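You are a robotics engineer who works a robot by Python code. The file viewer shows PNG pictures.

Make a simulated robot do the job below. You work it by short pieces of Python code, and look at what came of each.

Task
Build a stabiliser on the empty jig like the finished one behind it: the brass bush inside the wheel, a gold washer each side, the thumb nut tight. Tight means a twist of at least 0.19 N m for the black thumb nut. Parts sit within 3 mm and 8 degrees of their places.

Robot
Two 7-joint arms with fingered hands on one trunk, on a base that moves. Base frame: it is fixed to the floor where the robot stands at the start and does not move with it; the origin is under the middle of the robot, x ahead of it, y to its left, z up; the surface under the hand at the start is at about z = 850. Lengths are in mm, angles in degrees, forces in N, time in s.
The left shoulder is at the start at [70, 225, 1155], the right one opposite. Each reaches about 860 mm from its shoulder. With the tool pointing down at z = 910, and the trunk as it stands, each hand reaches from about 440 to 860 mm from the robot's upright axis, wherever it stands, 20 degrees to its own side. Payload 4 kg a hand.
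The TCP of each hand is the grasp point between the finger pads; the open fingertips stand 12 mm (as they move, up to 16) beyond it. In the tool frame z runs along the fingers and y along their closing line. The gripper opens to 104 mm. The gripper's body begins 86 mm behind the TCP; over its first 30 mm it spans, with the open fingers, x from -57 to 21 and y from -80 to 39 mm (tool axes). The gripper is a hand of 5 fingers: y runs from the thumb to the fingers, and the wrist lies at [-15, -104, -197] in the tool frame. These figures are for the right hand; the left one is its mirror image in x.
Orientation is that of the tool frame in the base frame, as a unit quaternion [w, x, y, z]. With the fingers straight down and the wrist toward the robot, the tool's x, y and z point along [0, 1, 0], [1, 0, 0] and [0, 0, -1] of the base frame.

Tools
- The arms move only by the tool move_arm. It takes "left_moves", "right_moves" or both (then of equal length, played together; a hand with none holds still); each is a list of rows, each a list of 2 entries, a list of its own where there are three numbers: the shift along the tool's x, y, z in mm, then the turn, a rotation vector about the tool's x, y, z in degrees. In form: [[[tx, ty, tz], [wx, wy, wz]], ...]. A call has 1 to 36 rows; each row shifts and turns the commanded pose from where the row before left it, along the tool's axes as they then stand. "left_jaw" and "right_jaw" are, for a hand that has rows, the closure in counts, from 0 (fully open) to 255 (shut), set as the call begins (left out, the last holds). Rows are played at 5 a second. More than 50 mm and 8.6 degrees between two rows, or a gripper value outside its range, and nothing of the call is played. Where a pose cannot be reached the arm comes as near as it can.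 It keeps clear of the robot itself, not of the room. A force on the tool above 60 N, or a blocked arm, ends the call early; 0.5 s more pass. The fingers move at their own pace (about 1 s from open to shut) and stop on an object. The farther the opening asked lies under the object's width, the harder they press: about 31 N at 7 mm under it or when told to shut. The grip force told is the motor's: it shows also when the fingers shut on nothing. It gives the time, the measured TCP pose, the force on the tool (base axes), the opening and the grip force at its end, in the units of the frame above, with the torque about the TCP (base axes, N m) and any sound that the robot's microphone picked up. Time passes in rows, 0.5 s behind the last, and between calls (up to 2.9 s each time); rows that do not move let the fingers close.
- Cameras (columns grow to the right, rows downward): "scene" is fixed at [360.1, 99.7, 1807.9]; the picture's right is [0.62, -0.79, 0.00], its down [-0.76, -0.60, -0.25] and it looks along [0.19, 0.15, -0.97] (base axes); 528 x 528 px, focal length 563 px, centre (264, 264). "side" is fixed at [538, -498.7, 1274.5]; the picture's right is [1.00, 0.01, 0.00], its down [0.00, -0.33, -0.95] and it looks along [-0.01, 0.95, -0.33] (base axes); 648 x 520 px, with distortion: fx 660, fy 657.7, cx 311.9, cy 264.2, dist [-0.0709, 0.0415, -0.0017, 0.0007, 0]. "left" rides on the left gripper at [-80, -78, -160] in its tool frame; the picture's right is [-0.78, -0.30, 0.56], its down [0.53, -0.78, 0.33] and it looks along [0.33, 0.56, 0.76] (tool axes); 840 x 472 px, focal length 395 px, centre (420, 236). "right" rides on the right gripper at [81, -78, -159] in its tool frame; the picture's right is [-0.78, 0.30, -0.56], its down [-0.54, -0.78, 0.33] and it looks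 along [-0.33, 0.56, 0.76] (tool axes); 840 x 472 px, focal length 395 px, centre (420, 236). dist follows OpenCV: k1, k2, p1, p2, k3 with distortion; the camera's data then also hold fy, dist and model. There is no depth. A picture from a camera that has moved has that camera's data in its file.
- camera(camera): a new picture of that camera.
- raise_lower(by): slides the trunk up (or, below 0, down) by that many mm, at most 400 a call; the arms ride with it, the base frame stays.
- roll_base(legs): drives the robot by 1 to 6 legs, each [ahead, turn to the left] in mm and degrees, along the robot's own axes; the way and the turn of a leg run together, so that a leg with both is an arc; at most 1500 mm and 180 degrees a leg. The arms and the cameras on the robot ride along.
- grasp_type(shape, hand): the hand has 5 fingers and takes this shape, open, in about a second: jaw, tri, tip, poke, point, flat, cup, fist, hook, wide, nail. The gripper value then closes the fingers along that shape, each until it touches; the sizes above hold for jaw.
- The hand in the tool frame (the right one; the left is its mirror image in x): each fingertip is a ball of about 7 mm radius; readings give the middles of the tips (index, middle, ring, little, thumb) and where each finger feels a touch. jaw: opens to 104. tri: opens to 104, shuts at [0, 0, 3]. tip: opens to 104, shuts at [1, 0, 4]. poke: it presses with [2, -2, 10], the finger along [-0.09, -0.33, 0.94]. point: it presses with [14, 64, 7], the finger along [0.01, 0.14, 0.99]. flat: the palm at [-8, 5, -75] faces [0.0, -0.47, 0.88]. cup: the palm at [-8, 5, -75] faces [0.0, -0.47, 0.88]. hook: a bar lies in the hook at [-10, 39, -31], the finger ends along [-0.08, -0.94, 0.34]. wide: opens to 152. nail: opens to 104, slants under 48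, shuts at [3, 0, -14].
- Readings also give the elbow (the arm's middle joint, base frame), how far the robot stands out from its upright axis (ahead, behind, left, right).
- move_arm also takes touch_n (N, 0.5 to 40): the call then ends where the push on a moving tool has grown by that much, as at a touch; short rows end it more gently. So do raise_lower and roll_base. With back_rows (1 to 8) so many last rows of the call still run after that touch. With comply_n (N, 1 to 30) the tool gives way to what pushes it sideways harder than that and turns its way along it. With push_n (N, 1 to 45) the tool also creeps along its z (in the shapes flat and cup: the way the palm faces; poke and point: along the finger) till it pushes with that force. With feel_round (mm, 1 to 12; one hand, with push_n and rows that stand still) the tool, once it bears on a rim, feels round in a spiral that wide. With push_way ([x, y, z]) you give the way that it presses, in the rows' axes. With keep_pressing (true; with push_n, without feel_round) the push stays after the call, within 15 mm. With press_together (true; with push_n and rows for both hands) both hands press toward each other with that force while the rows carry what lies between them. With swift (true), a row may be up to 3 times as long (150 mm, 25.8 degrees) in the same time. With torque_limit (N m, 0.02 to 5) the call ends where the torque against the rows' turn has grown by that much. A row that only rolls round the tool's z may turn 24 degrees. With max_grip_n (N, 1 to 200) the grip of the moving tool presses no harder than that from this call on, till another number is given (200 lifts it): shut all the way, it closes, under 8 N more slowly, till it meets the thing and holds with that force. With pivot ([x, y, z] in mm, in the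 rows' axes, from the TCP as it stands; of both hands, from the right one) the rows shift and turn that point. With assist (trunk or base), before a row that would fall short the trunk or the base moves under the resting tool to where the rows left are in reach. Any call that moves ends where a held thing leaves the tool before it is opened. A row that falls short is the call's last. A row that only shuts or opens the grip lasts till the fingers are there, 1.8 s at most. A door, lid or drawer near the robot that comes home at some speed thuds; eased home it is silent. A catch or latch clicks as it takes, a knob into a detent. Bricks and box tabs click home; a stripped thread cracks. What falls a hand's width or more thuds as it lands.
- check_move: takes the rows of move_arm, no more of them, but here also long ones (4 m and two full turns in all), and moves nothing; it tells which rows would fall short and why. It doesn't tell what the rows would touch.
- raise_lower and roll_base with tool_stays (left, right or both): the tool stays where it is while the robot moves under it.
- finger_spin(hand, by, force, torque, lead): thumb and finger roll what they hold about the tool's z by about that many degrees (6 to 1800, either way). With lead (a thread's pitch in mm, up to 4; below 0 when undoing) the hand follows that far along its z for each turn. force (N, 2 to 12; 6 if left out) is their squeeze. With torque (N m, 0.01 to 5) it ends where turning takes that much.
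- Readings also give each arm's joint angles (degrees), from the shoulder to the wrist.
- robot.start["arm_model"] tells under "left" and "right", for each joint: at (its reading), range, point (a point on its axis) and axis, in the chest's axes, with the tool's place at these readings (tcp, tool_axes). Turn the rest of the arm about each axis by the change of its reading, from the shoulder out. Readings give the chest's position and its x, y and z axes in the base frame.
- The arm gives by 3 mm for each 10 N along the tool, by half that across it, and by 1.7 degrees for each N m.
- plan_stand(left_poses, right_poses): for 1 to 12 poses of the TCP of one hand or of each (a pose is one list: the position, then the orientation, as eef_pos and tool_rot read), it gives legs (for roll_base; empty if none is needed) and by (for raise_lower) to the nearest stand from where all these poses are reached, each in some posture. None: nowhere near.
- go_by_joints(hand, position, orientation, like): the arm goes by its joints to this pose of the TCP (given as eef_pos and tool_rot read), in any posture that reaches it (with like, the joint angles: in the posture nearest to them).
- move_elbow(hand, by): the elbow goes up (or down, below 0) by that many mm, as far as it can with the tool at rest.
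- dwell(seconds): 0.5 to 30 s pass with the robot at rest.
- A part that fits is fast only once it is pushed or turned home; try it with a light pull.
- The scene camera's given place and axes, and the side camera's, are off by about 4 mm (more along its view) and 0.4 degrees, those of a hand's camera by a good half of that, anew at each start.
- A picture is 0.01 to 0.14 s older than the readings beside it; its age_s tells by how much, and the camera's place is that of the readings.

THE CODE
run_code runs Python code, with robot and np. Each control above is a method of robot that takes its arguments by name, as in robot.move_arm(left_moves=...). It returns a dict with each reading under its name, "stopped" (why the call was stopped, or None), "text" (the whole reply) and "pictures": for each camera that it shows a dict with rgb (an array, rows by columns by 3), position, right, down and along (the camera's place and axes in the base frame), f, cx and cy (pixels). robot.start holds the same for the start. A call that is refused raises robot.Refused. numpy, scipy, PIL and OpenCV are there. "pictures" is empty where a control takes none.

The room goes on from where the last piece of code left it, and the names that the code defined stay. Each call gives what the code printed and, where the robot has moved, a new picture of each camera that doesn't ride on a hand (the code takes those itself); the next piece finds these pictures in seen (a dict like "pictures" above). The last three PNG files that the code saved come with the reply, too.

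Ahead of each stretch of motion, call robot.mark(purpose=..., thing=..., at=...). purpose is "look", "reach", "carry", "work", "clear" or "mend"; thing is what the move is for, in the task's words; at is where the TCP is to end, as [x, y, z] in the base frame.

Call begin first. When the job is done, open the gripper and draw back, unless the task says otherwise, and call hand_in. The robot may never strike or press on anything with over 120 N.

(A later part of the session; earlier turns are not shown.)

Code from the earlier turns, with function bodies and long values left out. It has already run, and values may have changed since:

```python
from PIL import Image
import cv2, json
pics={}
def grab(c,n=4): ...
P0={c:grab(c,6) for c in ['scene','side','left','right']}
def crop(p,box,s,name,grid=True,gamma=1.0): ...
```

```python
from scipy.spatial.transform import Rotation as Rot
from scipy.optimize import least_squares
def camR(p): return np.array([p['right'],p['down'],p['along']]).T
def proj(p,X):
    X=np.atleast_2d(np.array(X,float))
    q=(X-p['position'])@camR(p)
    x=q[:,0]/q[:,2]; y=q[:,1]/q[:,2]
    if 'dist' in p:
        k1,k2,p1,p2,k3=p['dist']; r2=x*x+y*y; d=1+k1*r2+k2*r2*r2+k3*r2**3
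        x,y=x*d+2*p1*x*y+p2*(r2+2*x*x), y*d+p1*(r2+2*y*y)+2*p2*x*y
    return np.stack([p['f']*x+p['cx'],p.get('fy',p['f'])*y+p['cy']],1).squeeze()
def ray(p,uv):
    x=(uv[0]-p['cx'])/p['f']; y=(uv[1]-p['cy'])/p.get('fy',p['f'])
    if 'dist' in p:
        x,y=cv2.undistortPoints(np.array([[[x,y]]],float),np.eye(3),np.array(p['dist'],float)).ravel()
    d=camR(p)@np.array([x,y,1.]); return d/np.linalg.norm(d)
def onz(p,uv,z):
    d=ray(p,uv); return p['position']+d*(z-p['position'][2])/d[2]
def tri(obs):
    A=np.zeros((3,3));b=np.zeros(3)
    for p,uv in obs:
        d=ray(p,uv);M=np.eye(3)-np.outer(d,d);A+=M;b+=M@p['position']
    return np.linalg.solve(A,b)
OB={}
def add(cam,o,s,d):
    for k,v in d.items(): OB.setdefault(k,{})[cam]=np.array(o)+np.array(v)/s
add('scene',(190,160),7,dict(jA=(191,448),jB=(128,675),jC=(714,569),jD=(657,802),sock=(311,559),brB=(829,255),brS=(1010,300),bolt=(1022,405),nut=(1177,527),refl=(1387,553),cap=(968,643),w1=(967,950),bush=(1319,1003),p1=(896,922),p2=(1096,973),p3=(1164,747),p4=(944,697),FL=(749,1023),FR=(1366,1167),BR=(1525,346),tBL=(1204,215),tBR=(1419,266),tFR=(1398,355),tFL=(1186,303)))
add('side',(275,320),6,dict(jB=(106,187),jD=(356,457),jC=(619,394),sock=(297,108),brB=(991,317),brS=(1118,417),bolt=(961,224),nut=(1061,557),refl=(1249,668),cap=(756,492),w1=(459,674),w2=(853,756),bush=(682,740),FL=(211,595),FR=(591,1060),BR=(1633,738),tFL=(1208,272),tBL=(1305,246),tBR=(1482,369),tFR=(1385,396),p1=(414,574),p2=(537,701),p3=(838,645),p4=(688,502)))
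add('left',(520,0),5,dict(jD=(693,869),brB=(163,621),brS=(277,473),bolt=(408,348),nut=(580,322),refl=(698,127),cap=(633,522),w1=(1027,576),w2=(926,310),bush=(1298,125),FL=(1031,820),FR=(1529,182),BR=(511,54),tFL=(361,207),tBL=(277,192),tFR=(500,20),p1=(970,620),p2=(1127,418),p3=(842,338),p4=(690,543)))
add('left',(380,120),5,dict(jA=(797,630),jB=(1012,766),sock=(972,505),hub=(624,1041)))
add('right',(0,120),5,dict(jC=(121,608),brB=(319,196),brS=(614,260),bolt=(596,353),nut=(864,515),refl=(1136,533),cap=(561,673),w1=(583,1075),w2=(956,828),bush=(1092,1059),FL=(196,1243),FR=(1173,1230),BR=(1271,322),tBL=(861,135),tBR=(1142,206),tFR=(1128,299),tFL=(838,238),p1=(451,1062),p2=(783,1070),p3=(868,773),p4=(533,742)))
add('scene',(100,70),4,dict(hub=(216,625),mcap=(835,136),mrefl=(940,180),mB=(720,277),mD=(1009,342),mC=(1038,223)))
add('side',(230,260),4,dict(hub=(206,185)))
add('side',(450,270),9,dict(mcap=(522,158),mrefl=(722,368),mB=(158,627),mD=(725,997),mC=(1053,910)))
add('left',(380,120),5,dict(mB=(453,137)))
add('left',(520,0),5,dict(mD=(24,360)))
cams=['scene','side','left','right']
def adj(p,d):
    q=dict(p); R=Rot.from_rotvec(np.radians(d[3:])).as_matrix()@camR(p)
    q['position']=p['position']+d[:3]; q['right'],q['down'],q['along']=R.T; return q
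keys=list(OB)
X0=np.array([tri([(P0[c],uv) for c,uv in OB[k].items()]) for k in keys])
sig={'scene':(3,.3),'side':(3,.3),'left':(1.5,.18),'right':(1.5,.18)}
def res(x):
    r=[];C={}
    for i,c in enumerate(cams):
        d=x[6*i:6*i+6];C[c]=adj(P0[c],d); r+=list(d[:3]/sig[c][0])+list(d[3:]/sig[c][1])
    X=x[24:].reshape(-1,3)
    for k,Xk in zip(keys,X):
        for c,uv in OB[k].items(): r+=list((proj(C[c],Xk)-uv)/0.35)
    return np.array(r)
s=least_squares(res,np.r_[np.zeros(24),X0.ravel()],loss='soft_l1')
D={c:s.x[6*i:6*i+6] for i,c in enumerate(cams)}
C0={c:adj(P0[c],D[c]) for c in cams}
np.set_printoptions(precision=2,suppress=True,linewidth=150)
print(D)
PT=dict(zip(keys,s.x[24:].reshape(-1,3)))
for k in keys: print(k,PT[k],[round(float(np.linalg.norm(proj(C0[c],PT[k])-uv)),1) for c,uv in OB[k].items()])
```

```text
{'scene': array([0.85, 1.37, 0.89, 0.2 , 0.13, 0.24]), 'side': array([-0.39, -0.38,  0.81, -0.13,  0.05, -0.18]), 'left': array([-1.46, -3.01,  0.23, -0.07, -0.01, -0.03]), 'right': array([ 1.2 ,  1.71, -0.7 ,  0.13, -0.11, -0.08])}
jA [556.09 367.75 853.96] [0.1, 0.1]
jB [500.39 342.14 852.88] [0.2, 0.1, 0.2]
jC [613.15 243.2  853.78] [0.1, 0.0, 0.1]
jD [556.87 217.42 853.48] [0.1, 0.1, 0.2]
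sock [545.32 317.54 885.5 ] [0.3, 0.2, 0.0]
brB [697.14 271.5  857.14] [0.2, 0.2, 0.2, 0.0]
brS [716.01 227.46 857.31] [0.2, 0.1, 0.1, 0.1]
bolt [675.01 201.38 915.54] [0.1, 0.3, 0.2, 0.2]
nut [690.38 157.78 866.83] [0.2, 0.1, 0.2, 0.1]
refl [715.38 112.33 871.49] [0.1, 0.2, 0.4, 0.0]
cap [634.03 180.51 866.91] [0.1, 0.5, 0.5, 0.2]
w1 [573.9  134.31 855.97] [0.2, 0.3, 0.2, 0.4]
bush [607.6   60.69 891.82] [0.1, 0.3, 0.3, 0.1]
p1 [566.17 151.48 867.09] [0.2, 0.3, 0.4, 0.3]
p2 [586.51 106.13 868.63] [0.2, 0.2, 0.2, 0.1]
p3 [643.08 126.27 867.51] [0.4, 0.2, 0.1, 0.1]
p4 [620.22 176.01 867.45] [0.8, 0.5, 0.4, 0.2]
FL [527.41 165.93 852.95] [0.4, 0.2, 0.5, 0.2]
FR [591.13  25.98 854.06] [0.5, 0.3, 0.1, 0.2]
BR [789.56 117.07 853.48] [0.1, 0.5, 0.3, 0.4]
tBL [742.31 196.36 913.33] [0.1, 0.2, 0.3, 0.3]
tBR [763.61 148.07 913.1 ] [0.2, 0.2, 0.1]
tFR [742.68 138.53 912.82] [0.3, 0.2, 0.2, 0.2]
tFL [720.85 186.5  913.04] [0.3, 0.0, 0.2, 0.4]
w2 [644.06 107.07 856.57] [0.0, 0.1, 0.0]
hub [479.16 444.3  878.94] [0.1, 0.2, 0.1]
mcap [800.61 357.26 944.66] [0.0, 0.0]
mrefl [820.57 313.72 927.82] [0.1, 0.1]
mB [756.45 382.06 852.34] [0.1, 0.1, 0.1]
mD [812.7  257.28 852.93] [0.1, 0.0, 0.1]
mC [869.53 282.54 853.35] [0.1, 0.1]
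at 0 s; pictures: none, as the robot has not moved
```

```python
from PIL import ImageDraw
def rect(p,c,half,z,s=10,gamma=0.7,step=5):
    # top view: picture up = +x base, picture right = -y base
    n=int(2*half*s)
    g=(np.arange(n)+0.5)/s-half
    Yg,Xg=np.meshgrid(c[1]-g,c[0]-g)
    uv=proj(p,np.stack([Xg.ravel(),Yg.ravel(),np.full(n*n,z)],1)).reshape(n,n,2).astype(np.float32)-0.5
    a=cv2.remap(p['rgb'],uv[...,0],uv[...,1],cv2.INTER_CUBIC)
    a=(255*(a/255.)**gamma).astype(np.uint8)
    im=Image.fromarray(a); d=ImageDraw.Draw(im)
    for k in range(-int(half//step),int(half//step)+1):
        t=(half+k*step)*s
        d.line([(t,0),(t,6 if k else 14)],fill=(255,255,0)); d.line([(0,t),(6 if k else 14,t)],fill=(255,255,0))
    d.line([(n/2-4,n/2),(n/2+4,n/2)],fill=(255,0,0)); d.line([(n/2,n/2-4),(n/2,n/2+4)],fill=(255,0,0))
    return im
def tile(ims,ncol,name):
    w=max(i.width for i in ims);h=max(i.height for i in ims);nr=-(-len(ims)//ncol)
    o=Image.new('RGB',(w*ncol,h*nr))
    for k,i in enumerate(ims): o.paste(i,((k%ncol)*w,(k//ncol)*h))
    o.save(name)
ims=[rect(C0[c],PT['sock'],20,885.5) for c in ['scene','left','side']]
ims+=[rect(C0[c],PT['bolt'],20,858) for c in ['scene','left','right']]
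ims+=[rect(C0[c],PT['nut'],20,866.8) for c in ['scene','left','right']]
tile(ims,3,'a.png')
ims=[rect(C0[c],PT['w1'],20,855.8) for c in ['scene','left','right']]
ims+=[rect(C0[c],PT['w2'],20,855.8) for c in ['side','left','right']]
ims+=[rect(C0[c],PT['bush'],20,891.8) for c in ['scene','left','right']]
tile(ims,3,'b.png')
ty=onz(C0['scene'],(100+260/4,70+350/4),864);print(ty)
ims=[rect(C0[c],PT['hub'],60,879,s=5,step=10) for c in ['scene','left','side']]
ims+=[rect(C0[c],ty,60,864,s=5,step=10) for c in ['scene','left','side']]
tile(ims,3,'c.png')
```

```text
[592.8  520.78 864.  ]
at 0 s; pictures: a.png, b.png, c.png
```

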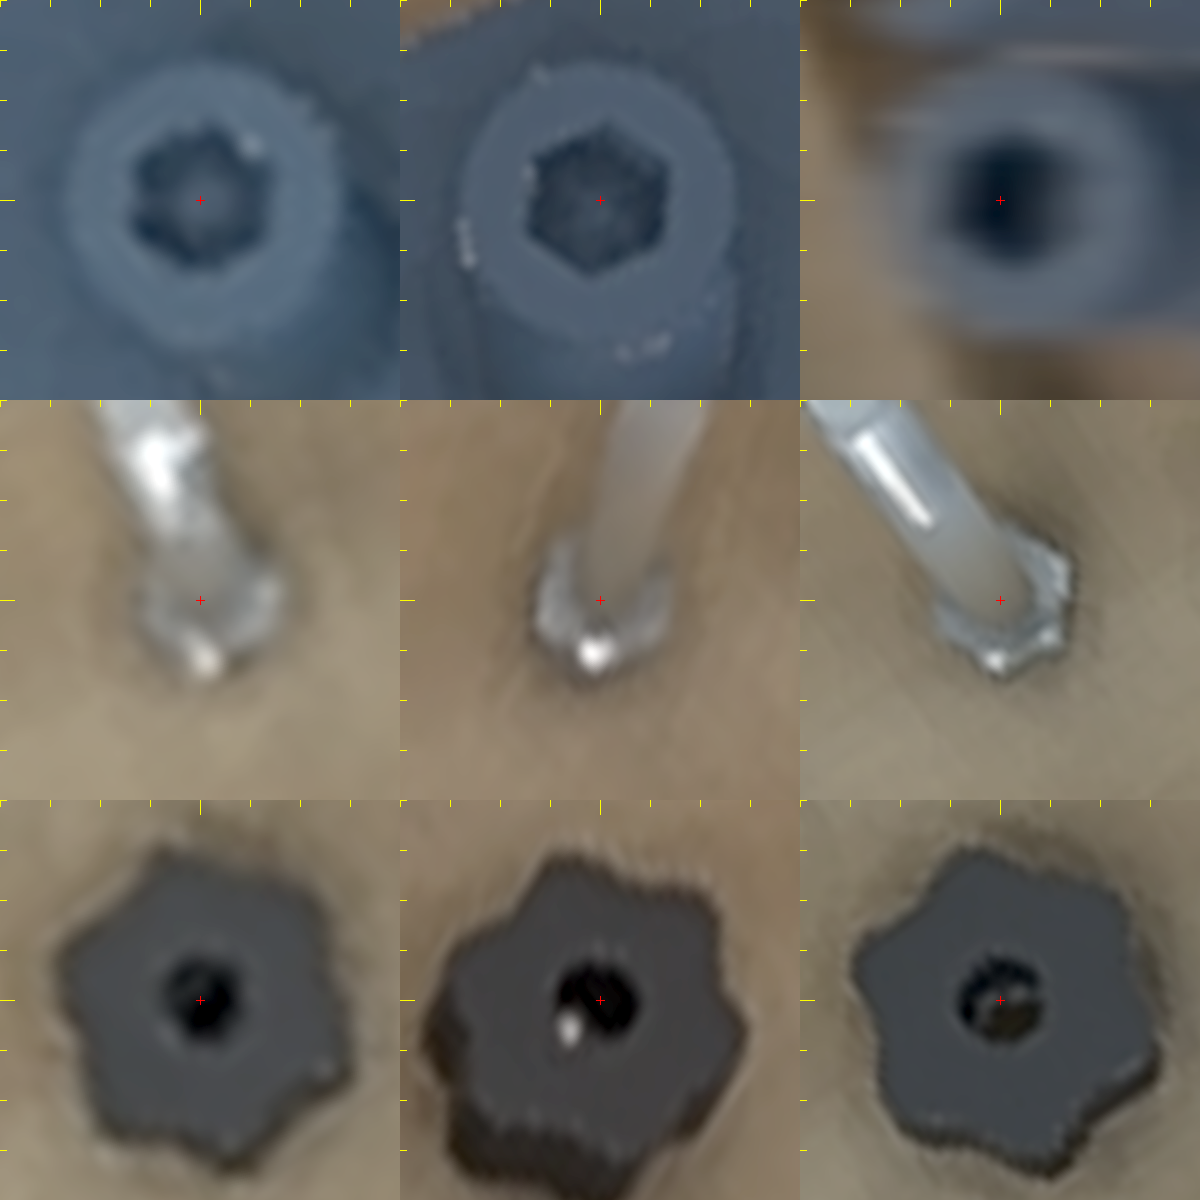

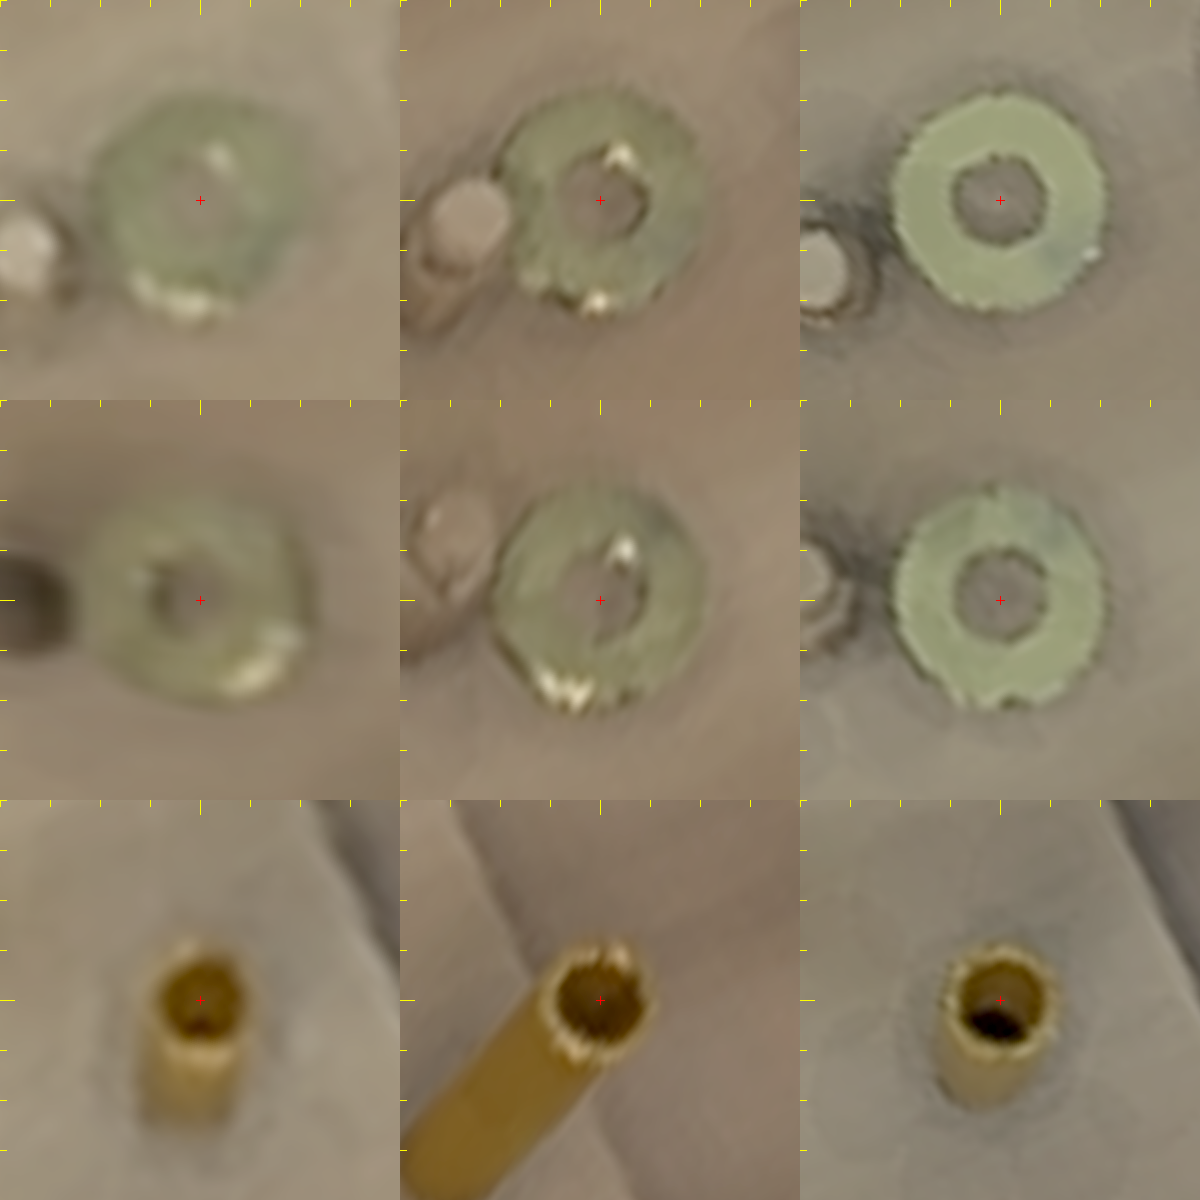

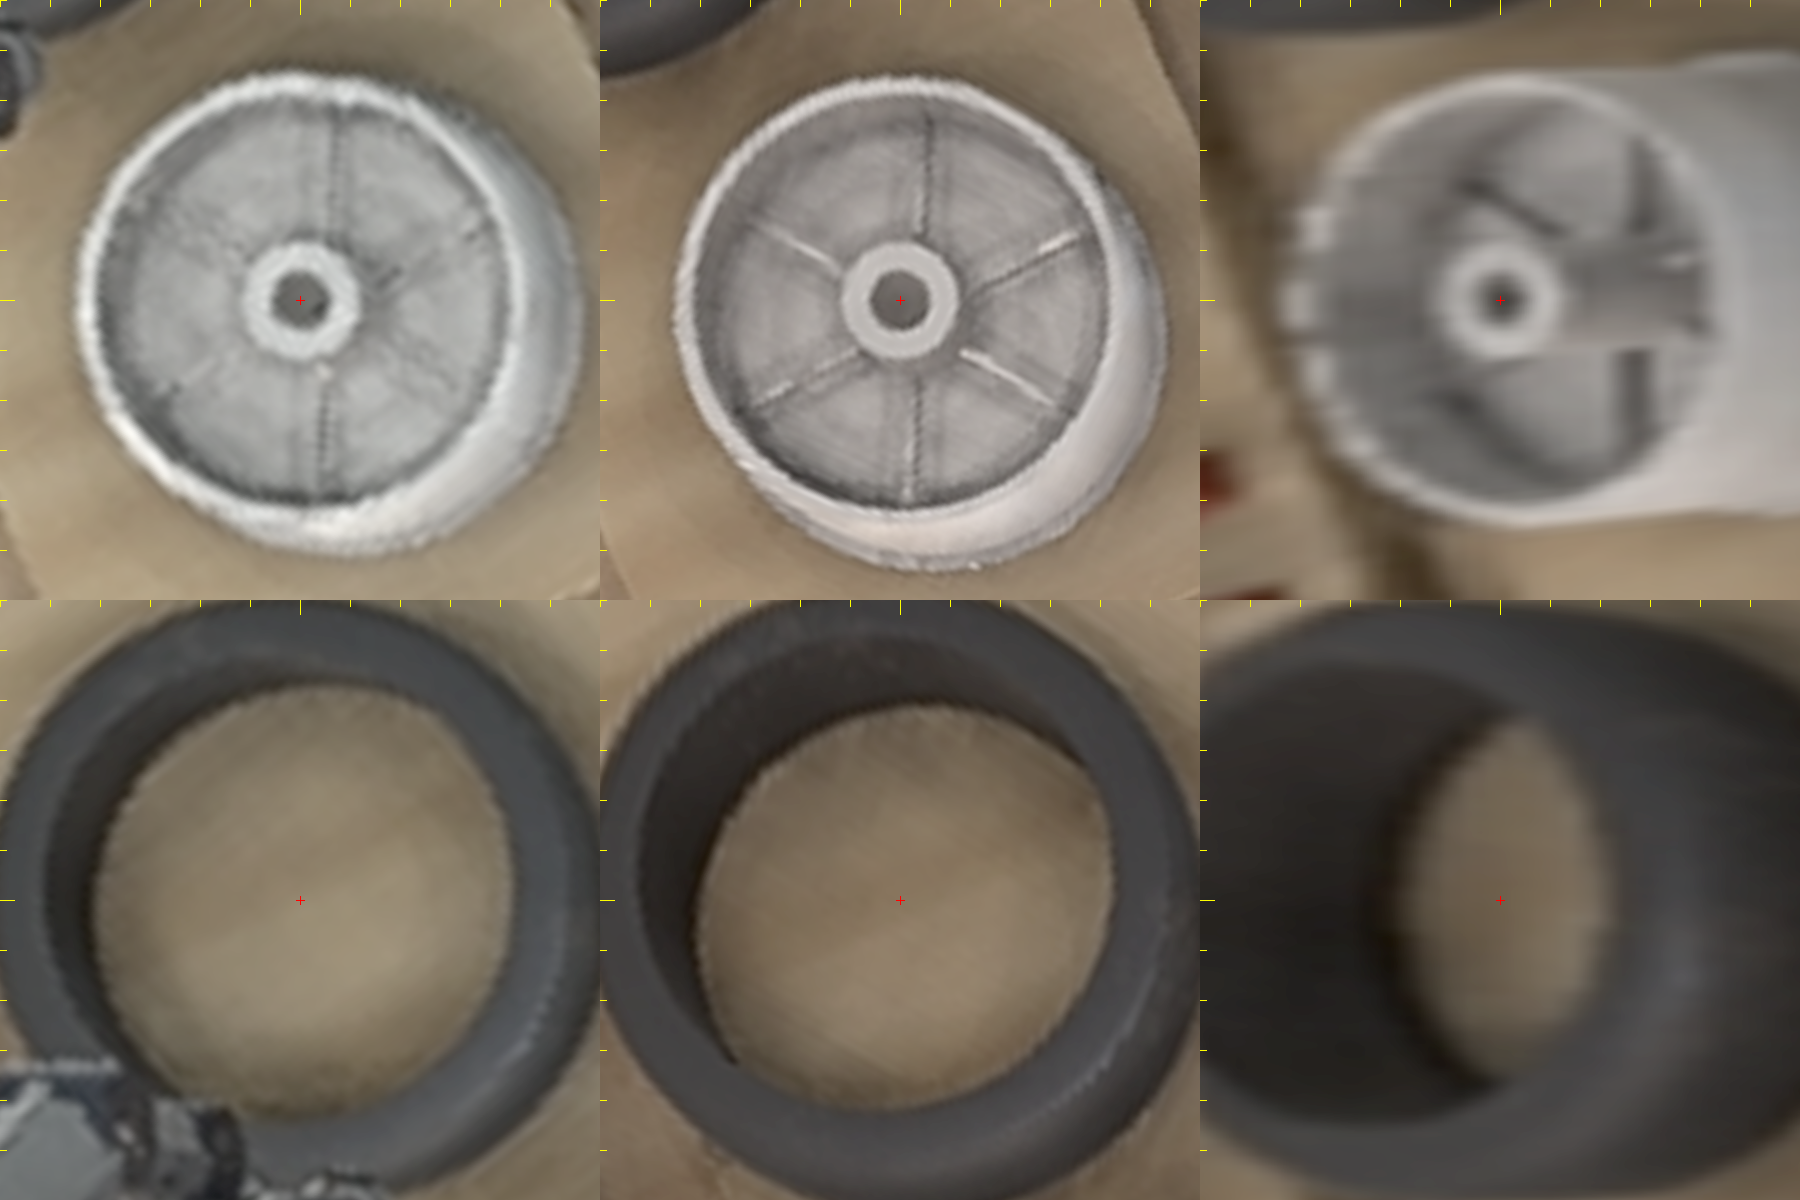

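```python
def vrect(p,c,halfw,z0,z1,s=10,gamma=0.7,step=5):
    # vertical plane through c, facing the camera
    d=np.array(c[:2])-p['position'][:2]; d/=np.linalg.norm(d); r=np.array([d[1],-d[0]])
    nw=int(2*halfw*s);nh=int((z1-z0)*s)
    U,Z=np.meshgrid((np.arange(nw)+.5)/s-halfw, z1-(np.arange(nh)+.5)/s)
    X=np.stack([c[0]+U.ravel()*r[0],c[1]+U.ravel()*r[1],Z.ravel()],1)
    uv=proj(p,X).reshape(nh,nw,2).astype(np.float32)-0.5
    a=cv2.remap(p['rgb'],uv[...,0],uv[...,1],cv2.INTER_CUBIC); a=(255*(a/255.)**gamma).astype(np.uint8)
    im=Image.fromarray(a); dr=ImageDraw.Draw(im)
    for z in range(int(np.ceil(z0/step))*step,int(z1),step):
        Y=(z1-z)*s; dr.line([(0,Y),(10,Y)],fill=(255,255,0)); dr.text((12,Y-5),str(z),fill=(255,255,0)); dr.line([(nw/2-2,Y),(nw/2+2,Y)],fill=(255,0,0))
    for k in range(-int(halfw//step),int(halfw//step)+1):
        t=(halfw+k*step)*s; dr.line([(t,0),(t,6 if k else 14)],fill=(255,255,0))
    return im
S=C0['side']
tile([vrect(S,PT[k],18,840,925,s=8) for k in ['bolt','bush','nut','refl','cap','sock']],6,'a.png')
tile([vrect(S,PT['hub'],70,830,905,s=6),vrect(S,[595,524],70,830,905,s=6),vrect(S,PT['mcap'],70,850,960,s=6),vrect(S,PT['mrefl'],70,850,960,s=6)],2,'b.png')
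ims=[rect(C0[c],[595,524],70,z,s=4,step=10) for z in (854,875) for c in ['scene','left','side']]
tile(ims,3,'c.png')
```

```text
at 0 s; pictures: a.png, b.png, c.png
```

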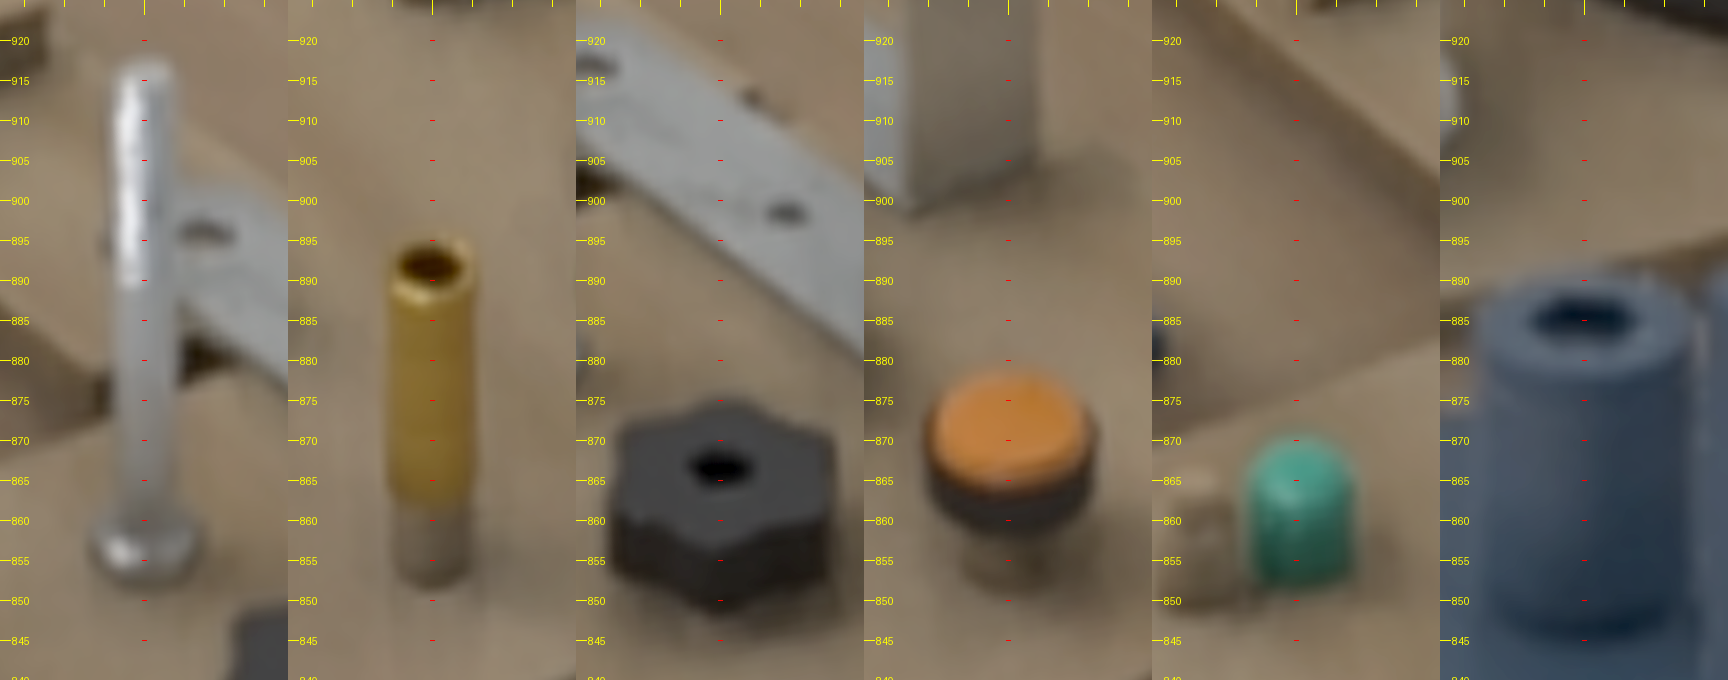

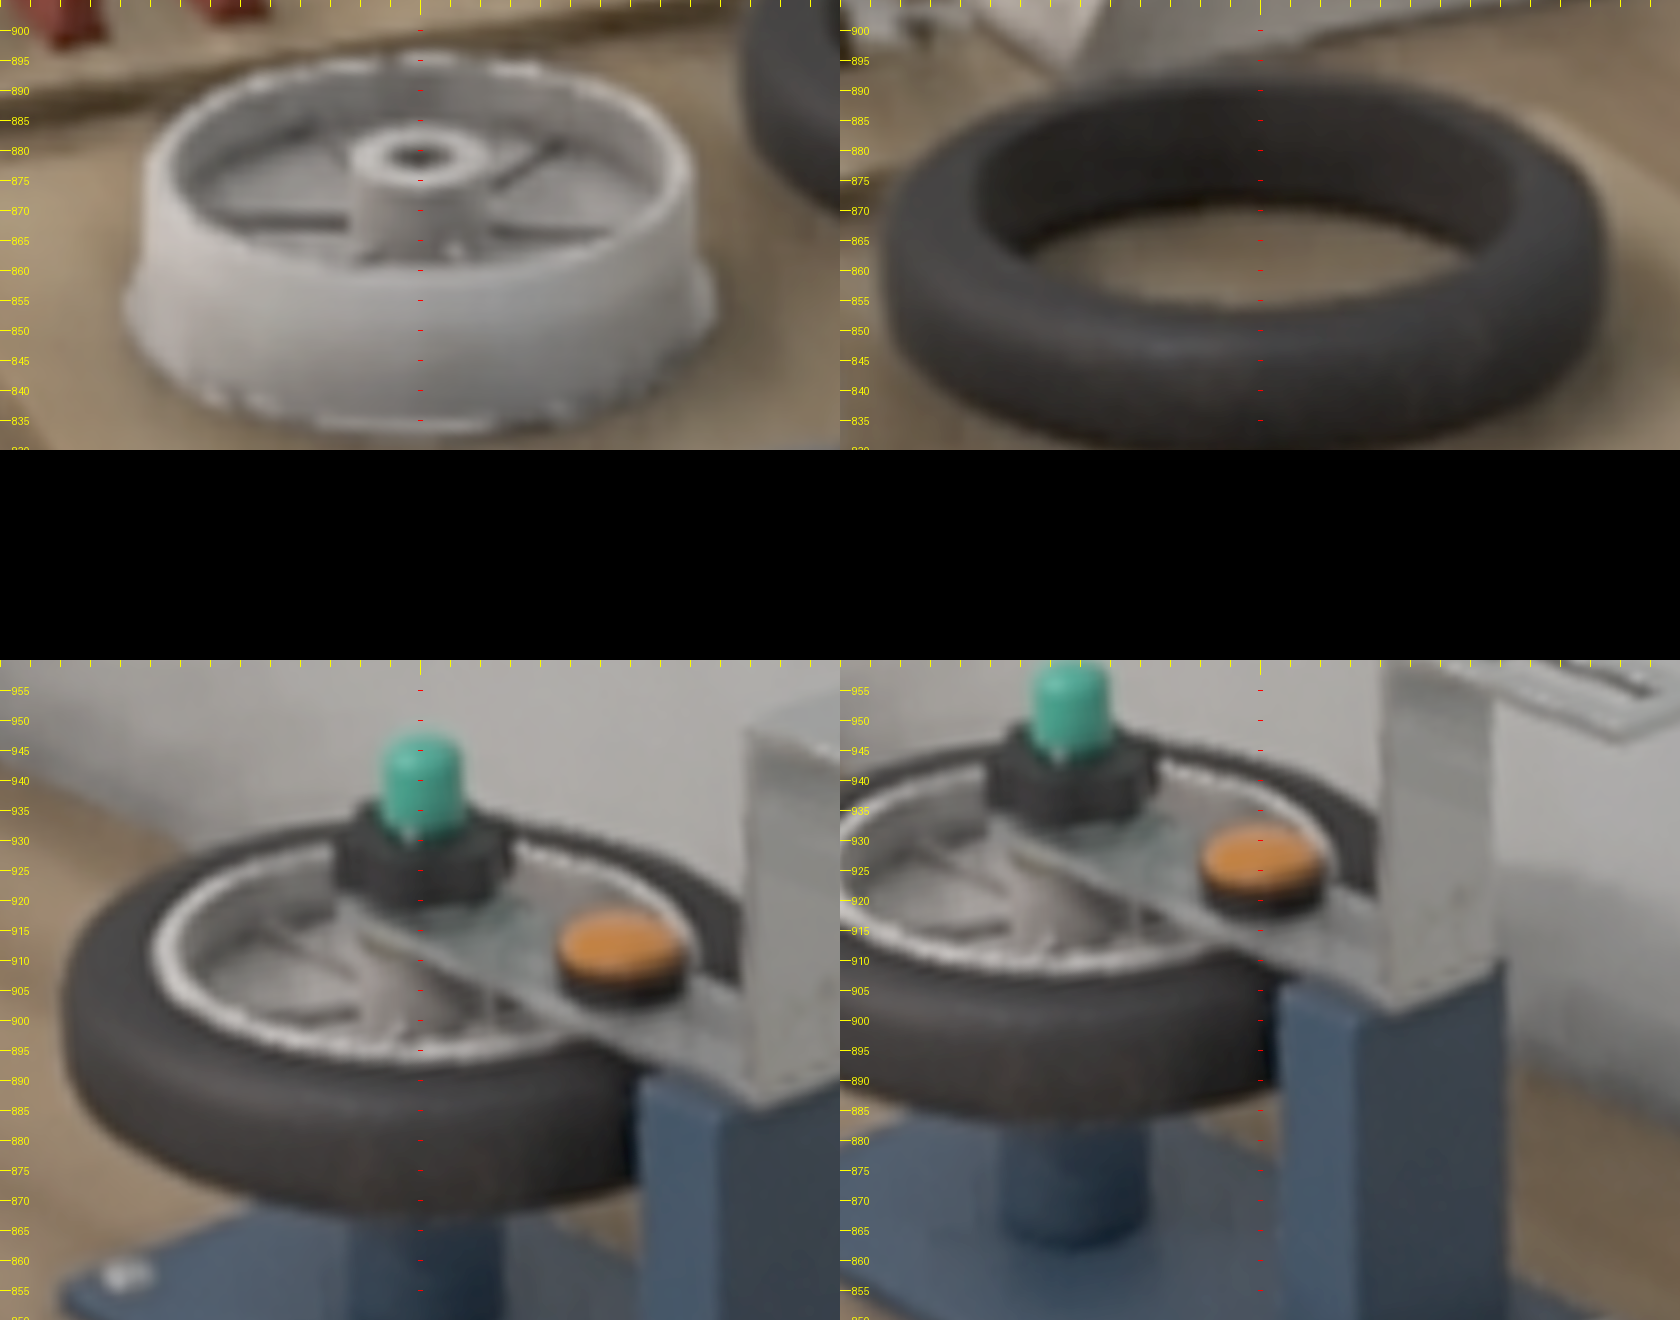

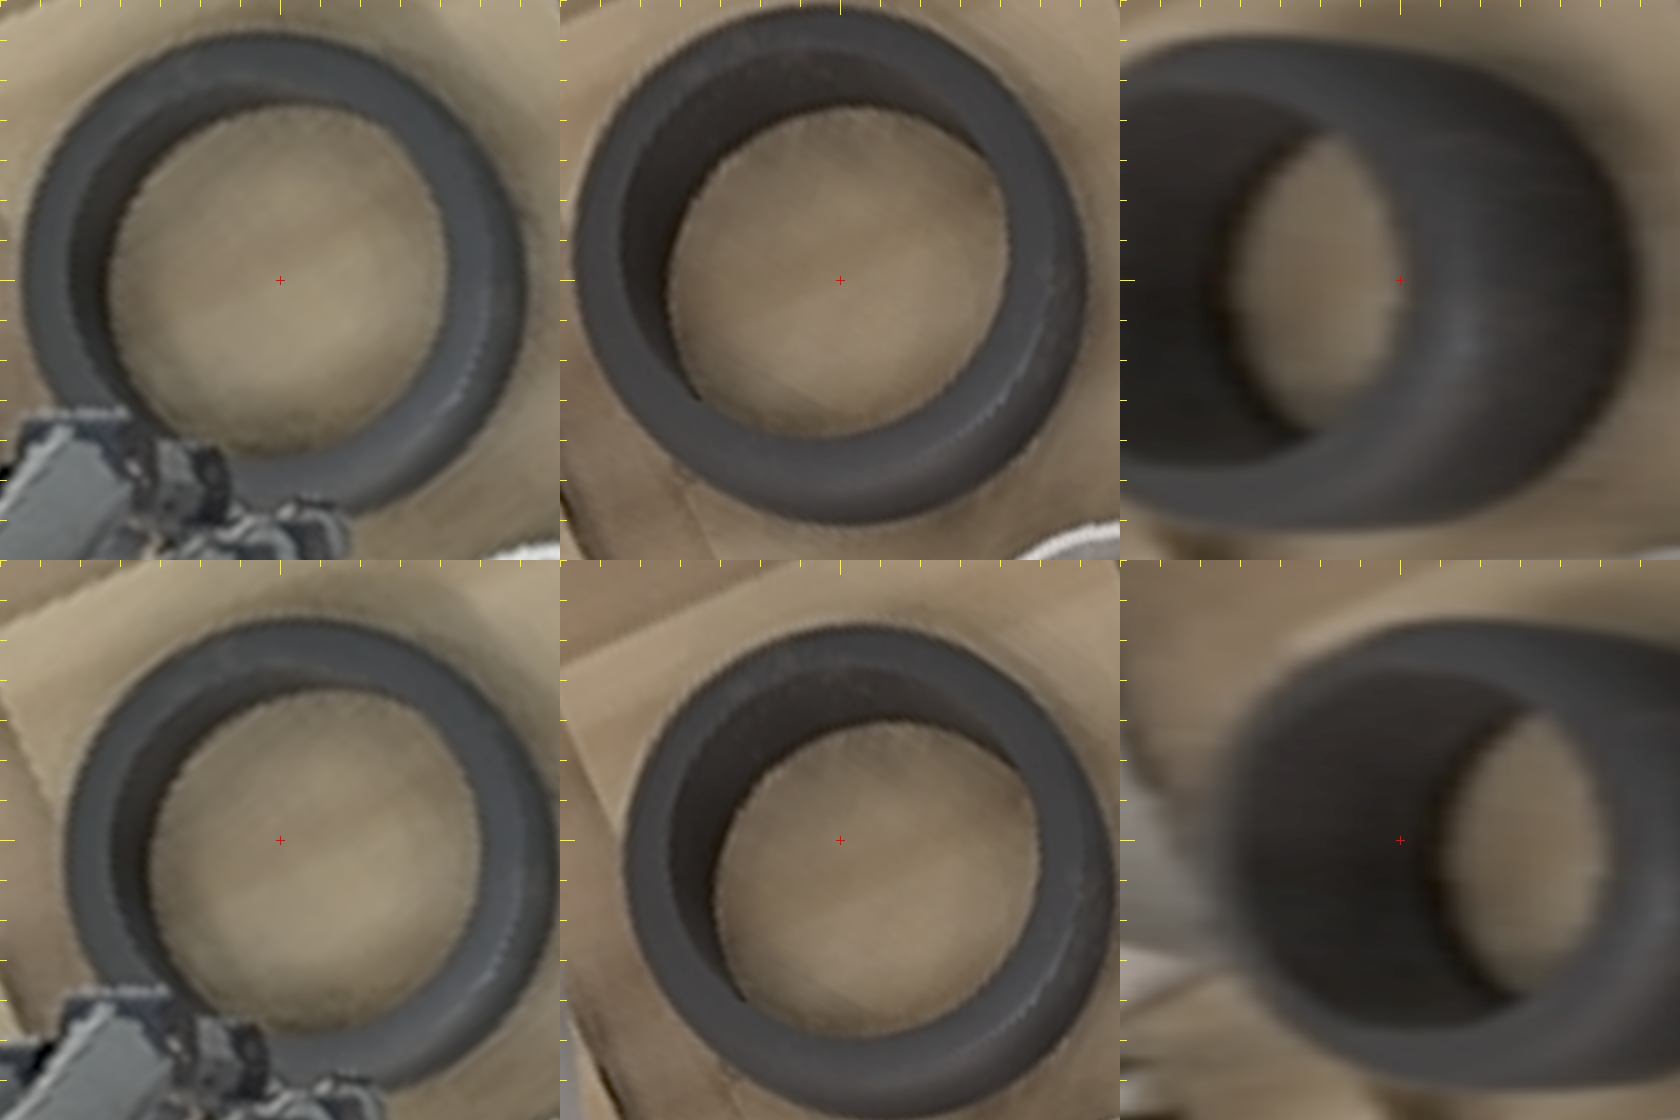

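```python
R0=np.array([[0,1,0],[1,0,0],[0,0,-1.]])
def Rpsi(psi): return Rot.from_euler('z',psi,degrees=True).as_matrix()@R0
def q2R(q): return Rot.from_quat([q[1],q[2],q[3],q[0]]).as_matrix()
def R2q(R):
    x,y,z,w=Rot.from_matrix(R).as_quat(); return [w,x,y,z]
ST=dict(robot.start)
def pose(h='left',r=None):
    r=r or ST
    return np.array(r[h+'_eef_pos'],float),q2R(r[h+'_tool_rot'])
def rows_from(p,R,poses):
    rows=[]
    for p2,R2 in poses:
        rows.append([[float(v) for v in R.T@(np.array(p2)-p)],[float(v) for v in np.degrees(Rot.from_matrix(R.T@R2).as_rotvec())]])
        p,R=np.array(p2,float),R2
    return rows
p,R=pose()
tests={'bolt':([675,201,903],[0,-20,24]),'sock':([545,317,930],[0,-20,24,-55]),'w1':([574,134,860],[24,10]),'bush':([608,61,885],[0,-20,24]),
 'tyre':([592,520,865],[0,24,50]),'rim':([479,444,865],[0,24,50]),'w2':([644,107,860],[0,24]),'br':([730,190,900],[23]),'br2':([585,230,975],[24.6]),'nut':([690,158,862],[-15,15]),'cap':([634,180,862],[-50,-70]),'refl':([715,112,870],[0,-20,24])}
for k,(pp,ps) in tests.items():
    for a in ps:
        r=robot.check_move(left_moves=rows_from(p,R,[(np.array(pp)+[0,0,80],Rpsi(a)),(pp,Rpsi(a))]))
        print(k,a,r['text'][:300])
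```

```text
bolt 0 every row is in reach
left fingertips at the last pose, as now bent (base frame): [[732.0, 195.0, 900.0], [733.0, 212.0, 899.0], [734.0, 229.0, 903.0], [731.0, 244.0, 922.0], [615.0, 201.0, 901.0]]
bolt -20 every row is in reach
left fingertips at the last pose, as now bent (base frame): [[727.0, 176.0, 899.0], [734.0, 191.0, 899.0], [740.0, 207.0, 903.0], [743.0, 222.0, 922.0], [619.0, 221.0, 901.0]]
bolt 24 every row is in reach
left fingertips at the last pose, as now bent (base frame): [[730.0, 219.0, 900.0], [724.0, 235.0, 899.0], [718.0, 251.0, 903.0], [709.0, 264.0, 922.0], [621.0, 177.0, 900.0]]
sock 0 every row is in reach
left fingertips at the last pose, as now bent (base frame): [[603.0, 311.0, 927.0], [604.0, 328.0, 926.0], [605.0, 345.0, 930.0], [602.0, 360.0, 949.0], [486.0, 317.0, 928.0]]
sock -20 every row is in reach
left fingertips at the last pose, as now bent (base frame): [[597.0, 292.0, 927.0], [604.0, 307.0, 926.0], [610.0, 323.0, 930.0], [613.0, 338.0, 949.0], [489.0, 337.0, 928.0]]
sock 24 every row is in reach
left fingertips at the last pose, as now bent (base frame): [[600.0, 335.0, 927.0], [594.0, 351.0, 926.0], [588.0, 367.0, 930.0], [579.0, 380.0, 949.0], [491.0, 293.0, 928.0]]
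sock -55 every row is in reach
left fingertips at the last pose, as now bent (base frame): [[573.0, 266.0, 927.0], [587.0, 275.0, 926.0], [602.0, 284.0, 930.0], [612.0, 295.0, 949.0], [511.0, 366.0, 928.0]]
w1 24 every row is in reach
left fingertips at the last pose, as now bent (base frame): [[629.0, 152.0, 856.0], [623.0, 168.0, 855.0], [617.0, 184.0, 860.0], [608.0, 197.0, 879.0], [520.0, 110.0, 857.0]]
w1 10 every row is in reach
left fingertips at the last pose, as now bent (base frame): [[632.0, 138.0, 856.0], [630.0, 155.0, 855.0], [628.0, 172.0, 859.0], [622.0, 186.0, 879.0], [515.0, 124.0, 857.0]]
bush 0 every row is in reach
left fingertips at the last pose, as now bent (base frame): [[665.0, 55.0, 881.0], [666.0, 72.0, 880.0], [667.0, 89.0, 884.0], [664.0, 104.0, 903.0], [548.0, 61.0, 882.0]]
bush -20 every row is in reach
left fingertips at the last pose, as now bent (base frame): [[660.0, 36.0, 881.0], [667.0, 51.0, 880.0], [673.0, 67.0, 884.0], [676.0, 82.0, 903.0], [552.0, 81.0, 882.0]]
bush 24 left hand would fall short: row 1 (row 1: the arm would meet the other arm; short by 7.0 mm and 0.0 degrees; another posture of the arm reaches the last pose; with assist the robot looks for a place from which the rows are in reach)
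left fingertips at the last pose, as now bent (base frame): [[663.0
tyre 0 every row is in reach
left fingertips at the last pose, as now bent (base frame): [[650.0, 514.0, 862.0], [651.0, 531.0, 861.0], [652.0, 548.0, 865.0], [649.0, 563.0, 884.0], [533.0, 520.0, 863.0]]
tyre 24 every row is in reach
left fingertips at the last pose, as now bent (base frame): [[647.0, 538.0, 862.0], [641.0, 554.0, 861.0], [635.0, 570.0, 865.0], [626.0, 583.0, 884.0], [538.0, 496.0, 863.0]]
tyre 50 every row is in reach
left fingertips at the last pose, as now bent (base frame): [[633.0, 561.0, 862.0], [621.0, 572.0, 861.0], [609.0, 584.0, 865.0], [595.0, 592.0, 884.0], [554.0, 475.0, 863.0]]
rim 0 every row is in reach
left fingertips at the last pose, as now bent (base frame): [[537.0, 438.0, 862.0], [538.0, 455.0, 861.0], [539.0, 472.0, 865.0], [536.0, 487.0, 884.0], [420.0, 444.0, 863.0]]
rim 24 every row is in reach
left fingertips at the last pose, as now bent (base frame): [[534.0, 462.0, 862.0], [528.0, 478.0, 861.0], [522.0, 494.0, 865.0], [513.0, 507.0, 884.0], [425.0, 420.0, 863.0]]
rim 50 every row is in reach
left fingertips at the last pose, as now bent (base frame): [[520.0, 485.0, 862.0], [508.0, 497.0, 861.0], [496.0, 508.0, 865.0], [482.0, 516.0, 884.0], [441.0, 399.0, 863.0]]
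w2 0 every row is in reach
left fingertips at the last pose, as now bent (base frame): [[701.0, 101.0, 856.0], [702.0, 118.0, 855.0], [703.0, 135.0, 859.0], [700.0, 150.0, 878.0], [584.0, 107.0, 857.0]]
w2 24 every row is in reach
left fingertips at the last pose, as now bent (base frame): [[699.0, 125.0, 856.0], [693.0, 141.0, 855.0], [687.0, 157.0, 859.0], [678.0, 170.0, 878.0], [590.0, 83.0, 857.0]]
br 23 every row is in reach
left fingertips at the last pose, as now bent (base frame): [[785.0, 207.0, 897.0], [780.0, 223.0, 896.0], [774.0, 239.0, 900.0], [765.0, 252.0, 919.0], [675.0, 167.0, 897.0]]
br2 24.6 every row is in reach
left fingertips at the last pose, as now bent (base frame): [[640.0, 249.0, 972.0], [634.0, 265.0, 971.0], [627.0, 281.0, 975.0], [618.0, 293.0, 994.0], [531.0, 206.0, 973.0]]
nut -15 every row is in reach
left fingertips at the last pose, as now bent (base frame): [[744.0, 137.0, 858.0], [749.0, 154.0, 857.0], [755.0, 170.0, 861.0], [756.0, 185.0, 881.0], [632.0, 173.0, 859.0]]
nut 15 every row is in reach
left fingertips at the last pose, as now bent (base frame): [[747.0, 167.0, 858.0], [744.0, 184.0, 858.0], [740.0, 201.0, 862.0], [733.0, 215.0, 881.0], [632.0, 143.0, 859.0]]
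cap -50 every row is in reach
left fingertips at the last pose, as now bent (base frame): [[666.0, 132.0, 858.0], [680.0, 142.0, 857.0], [694.0, 152.0, 861.0], [703.0, 164.0, 880.0], [596.0, 225.0, 860.0]]
cap -70 every row is in reach
left fingertips at the last pose, as now bent (base frame): [[648.0, 124.0, 858.0], [664.0, 129.0, 857.0], [680.0, 133.0, 861.0], [693.0, 141.0, 880.0], [613.0, 236.0, 860.0]]
refl 0 every row is in reach
left fingertips at the last pose, as now bent (base frame): [[772.0, 106.0, 866.0], [773.0, 123.0, 865.0], [774.0, 140.0, 869.0], [771.0, 155.0, 888.0], [655.0, 112.0, 867.0]]
refl -20 every row is in reach
left fingertips at the last pose, as now bent (base frame): [[767.0, 87.0, 866.0], [774.0, 102.0, 865.0], [780.0, 118.0, 869.0], [783.0, 133.0, 888.0], [659.0, 132.0, 867.0]]
refl 24 every row is in reach
left fingertips at the last pose, as now bent (base frame): [[770.0, 130.0, 866.0], [764.0, 146.0, 865.0], [758.0, 162.0, 869.0], [749.0, 175.0, 888.0], [661.0, 88.0, 867.0]]
at 0 s; pictures: scene, side
```

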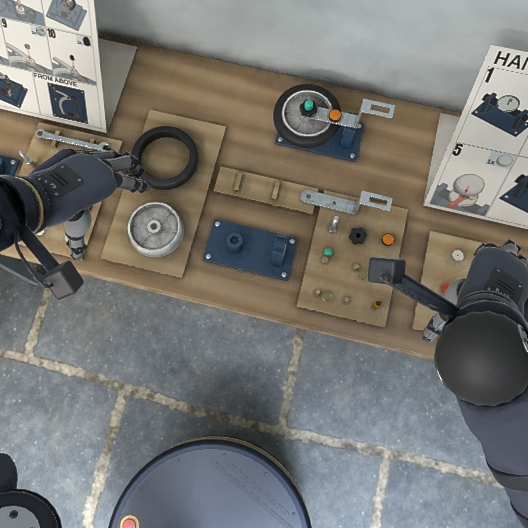

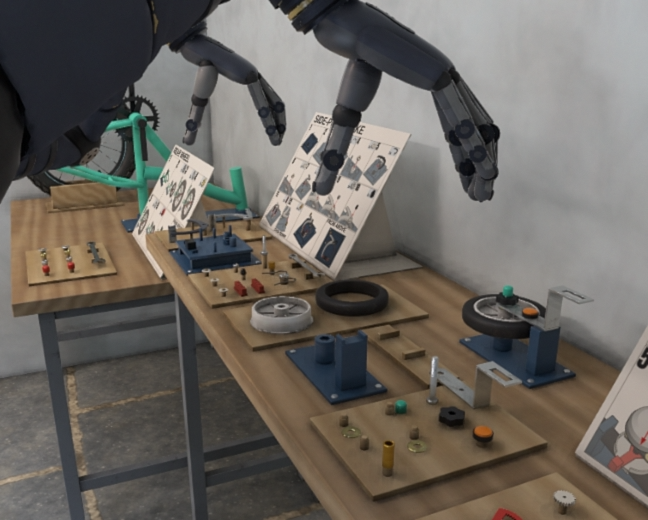

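```python
from scipy.interpolate import BSpline
from scipy.spatial.transform import Slerp
def bez(ctrl,n=400):
    c=np.array(ctrl,float);k=min(3,len(c)-1)
    t=np.r_[np.zeros(k),np.linspace(0,1,len(c)-k+1),np.ones(k)]
    return BSpline(t,c,k)(np.linspace(0,1,n))
def ease(n,ramp=3):
    v=np.minimum(np.minimum(np.arange(n)+.6,n-np.arange(n)-.4)/ramp,1.); return np.cumsum(v)/v.sum()
def path(p0,Ra,ctrl,Rb,vmax=42,wmax=7.5,n=None,turn=(0.0,1.0),ramp=3):
    pts=bez([p0]+list(ctrl)); L=np.r_[0,np.cumsum(np.linalg.norm(np.diff(pts,axis=0),axis=1))]
    ang=np.degrees(Rot.from_matrix(Ra.T@Rb).magnitude())
    sl=Slerp([0,1],Rot.from_matrix([Ra,Rb]))
    for m in ([n] if n else range(1,37)):
        e=ease(m,ramp); f=np.clip((e-turn[0])/(turn[1]-turn[0]),0,1)
        if np.diff(np.r_[0,e]).max()*L[-1]<=vmax and np.diff(np.r_[0,f]).max()*ang<=wmax: break
    P=np.stack([np.interp(e*L[-1],L,pts[:,i]) for i in range(3)],1)
    return [(P[i],sl(f[i]).as_matrix()) for i in range(m)]
def jawc(w,full=104): return int(round(np.clip(255*(1-w/full),0,255)))
def show(r,h='left'):
    global ST
    ST=r
    p,R=pose(h); e=Rot.from_matrix(R@R0.T).as_euler('xyz',degrees=True)
    print('t',r['t'],'stop',r['stopped'],'| pos',p,'rpy',e,'F',r[h+'_force'],'T',r[h+'_ft_torque'],'w',r[h+'_grip_width'],'gf',r[h+'_grip_force'])
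    known=('t:','left_','right_','trunk','robot x','stands','chest')
    for l in r['text'].split('\n'):
        if not l.startswith(known) or (l.startswith(h) and ('touch' in l or 'fingertips' in l or 'mean' in l)): print('   ',l)
    return r
HC=[]
def snap(name=None,n=3):
    p=grab('left',n); p['tcp'],p['Rt']=pose('left'); HC.append(p); return p
P0['left']['tcp'],P0['left']['Rt']=pose('left',robot.start)
robot.mark(purpose='reach',thing='bolt',at=[675,201,905])
r=show(robot.grasp_type(shape='nail',hand='left'))
p,R=pose('left'); pr,Rr=pose('right')
Lp=path(p,R,[[520,330,1120],[675,201,1030],[675,201,945]],Rpsi(0))
Rp=path(pr,Rr,[[480,-90,1169],[400,-190,1150]],Rr,n=len(Lp))
lm,rm=rows_from(p,R,Lp),rows_from(pr,Rr,Rp)
print(len(lm),robot.check_move(left_moves=lm,right_moves=rm)['text'])
```

```text
t 0.9 stop None | pos [ 419.4  395.6 1151.3] rpy [0. 0. 0.] F [-0.2, -0.4, 0.7] T [-0.03, 0.02, 0.02] w 103.2 gf 0.1
    left_fingertips: [[-0.6, 58.5, 4.2], [9.3, -2.8, -42.7], [24.5, -7.3, -49.9], [35.9, -8.7, -54.8], [-0.2, -59.3, 2.0]]
13 every row is in reach
left fingertips at the last pose, as now bent (base frame): [[733.0, 200.0, 942.0], [671.0, 210.0, 988.0], [668.0, 226.0, 995.0], [665.0, 237.0, 1000.0], [616.0, 201.0, 943.0]]
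right fingertips at the last pose, as now bent (base frame): [[458.0, -185.0, 1148.0], [459.0, -202.0, 1147.0], [459.0, -219.0, 1151.0], [457.0, -234.0, 1170.0], [341.0, -191.0, 1149.0]]
at 1 s; pictures: scene, side
```

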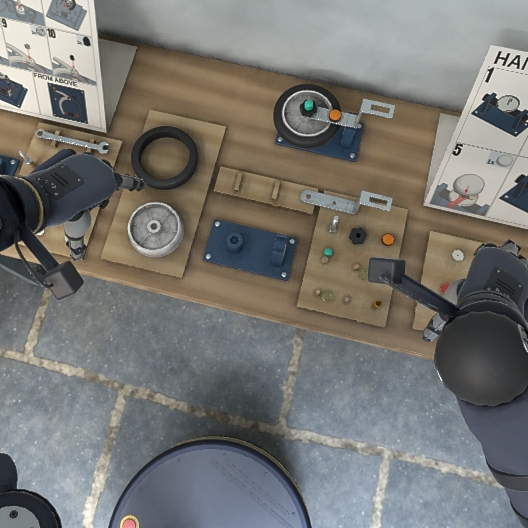

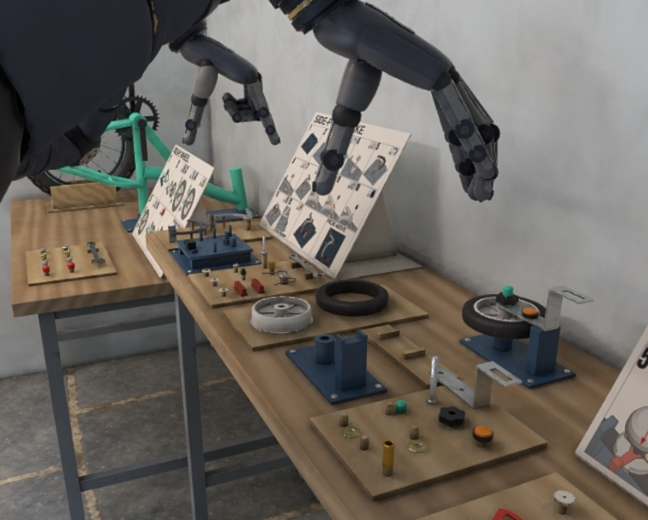

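```python
r=show(robot.move_arm(left_moves=lm,right_moves=rm,left_jaw=jawc(30)))
print(r['pictures'].keys(), r['left_joint angles'], r['left_elbow'], r['chest position'],r['robot x, y, heading'])
h=snap(); Image.fromarray(h['rgb']).resize((1680,944),Image.BICUBIC).save('a.png')
sd=grab('side'); crop(sd,(330,250,530,450),6,'b.png',gamma=0.7)
```

```text
t 4.0 stop None | pos [674.5 199.9 946.2] rpy [0. 0. 0.] F [-0.5, -0.4, -0.1] T [0.01, 0.01, 0.02] w 30.3 gf 0.0
    left_fingertips: [[-2.4, 22.6, -14.2], [8.7, -4.3, -47.0], [25.1, -7.5, -55.2], [37.0, -7.4, -61.8], [-2.0, -23.5, -13.6]]
    left joints allow a turn about the tool's z of: [90.0, -110.0]
    right joints allow a turn about the tool's z of: [300.0, -50.0]
dict_keys([]) [63.8, 32.3, -50.2, 84.6, 41.2, -81.5, 37.0] [332.2, 386.1, 1038.7] [-0.1, 0.0, 1154.6] [-1.7, 1.5, -0.0]
at 4 s; pictures: scene, side, a.png, b.png
```

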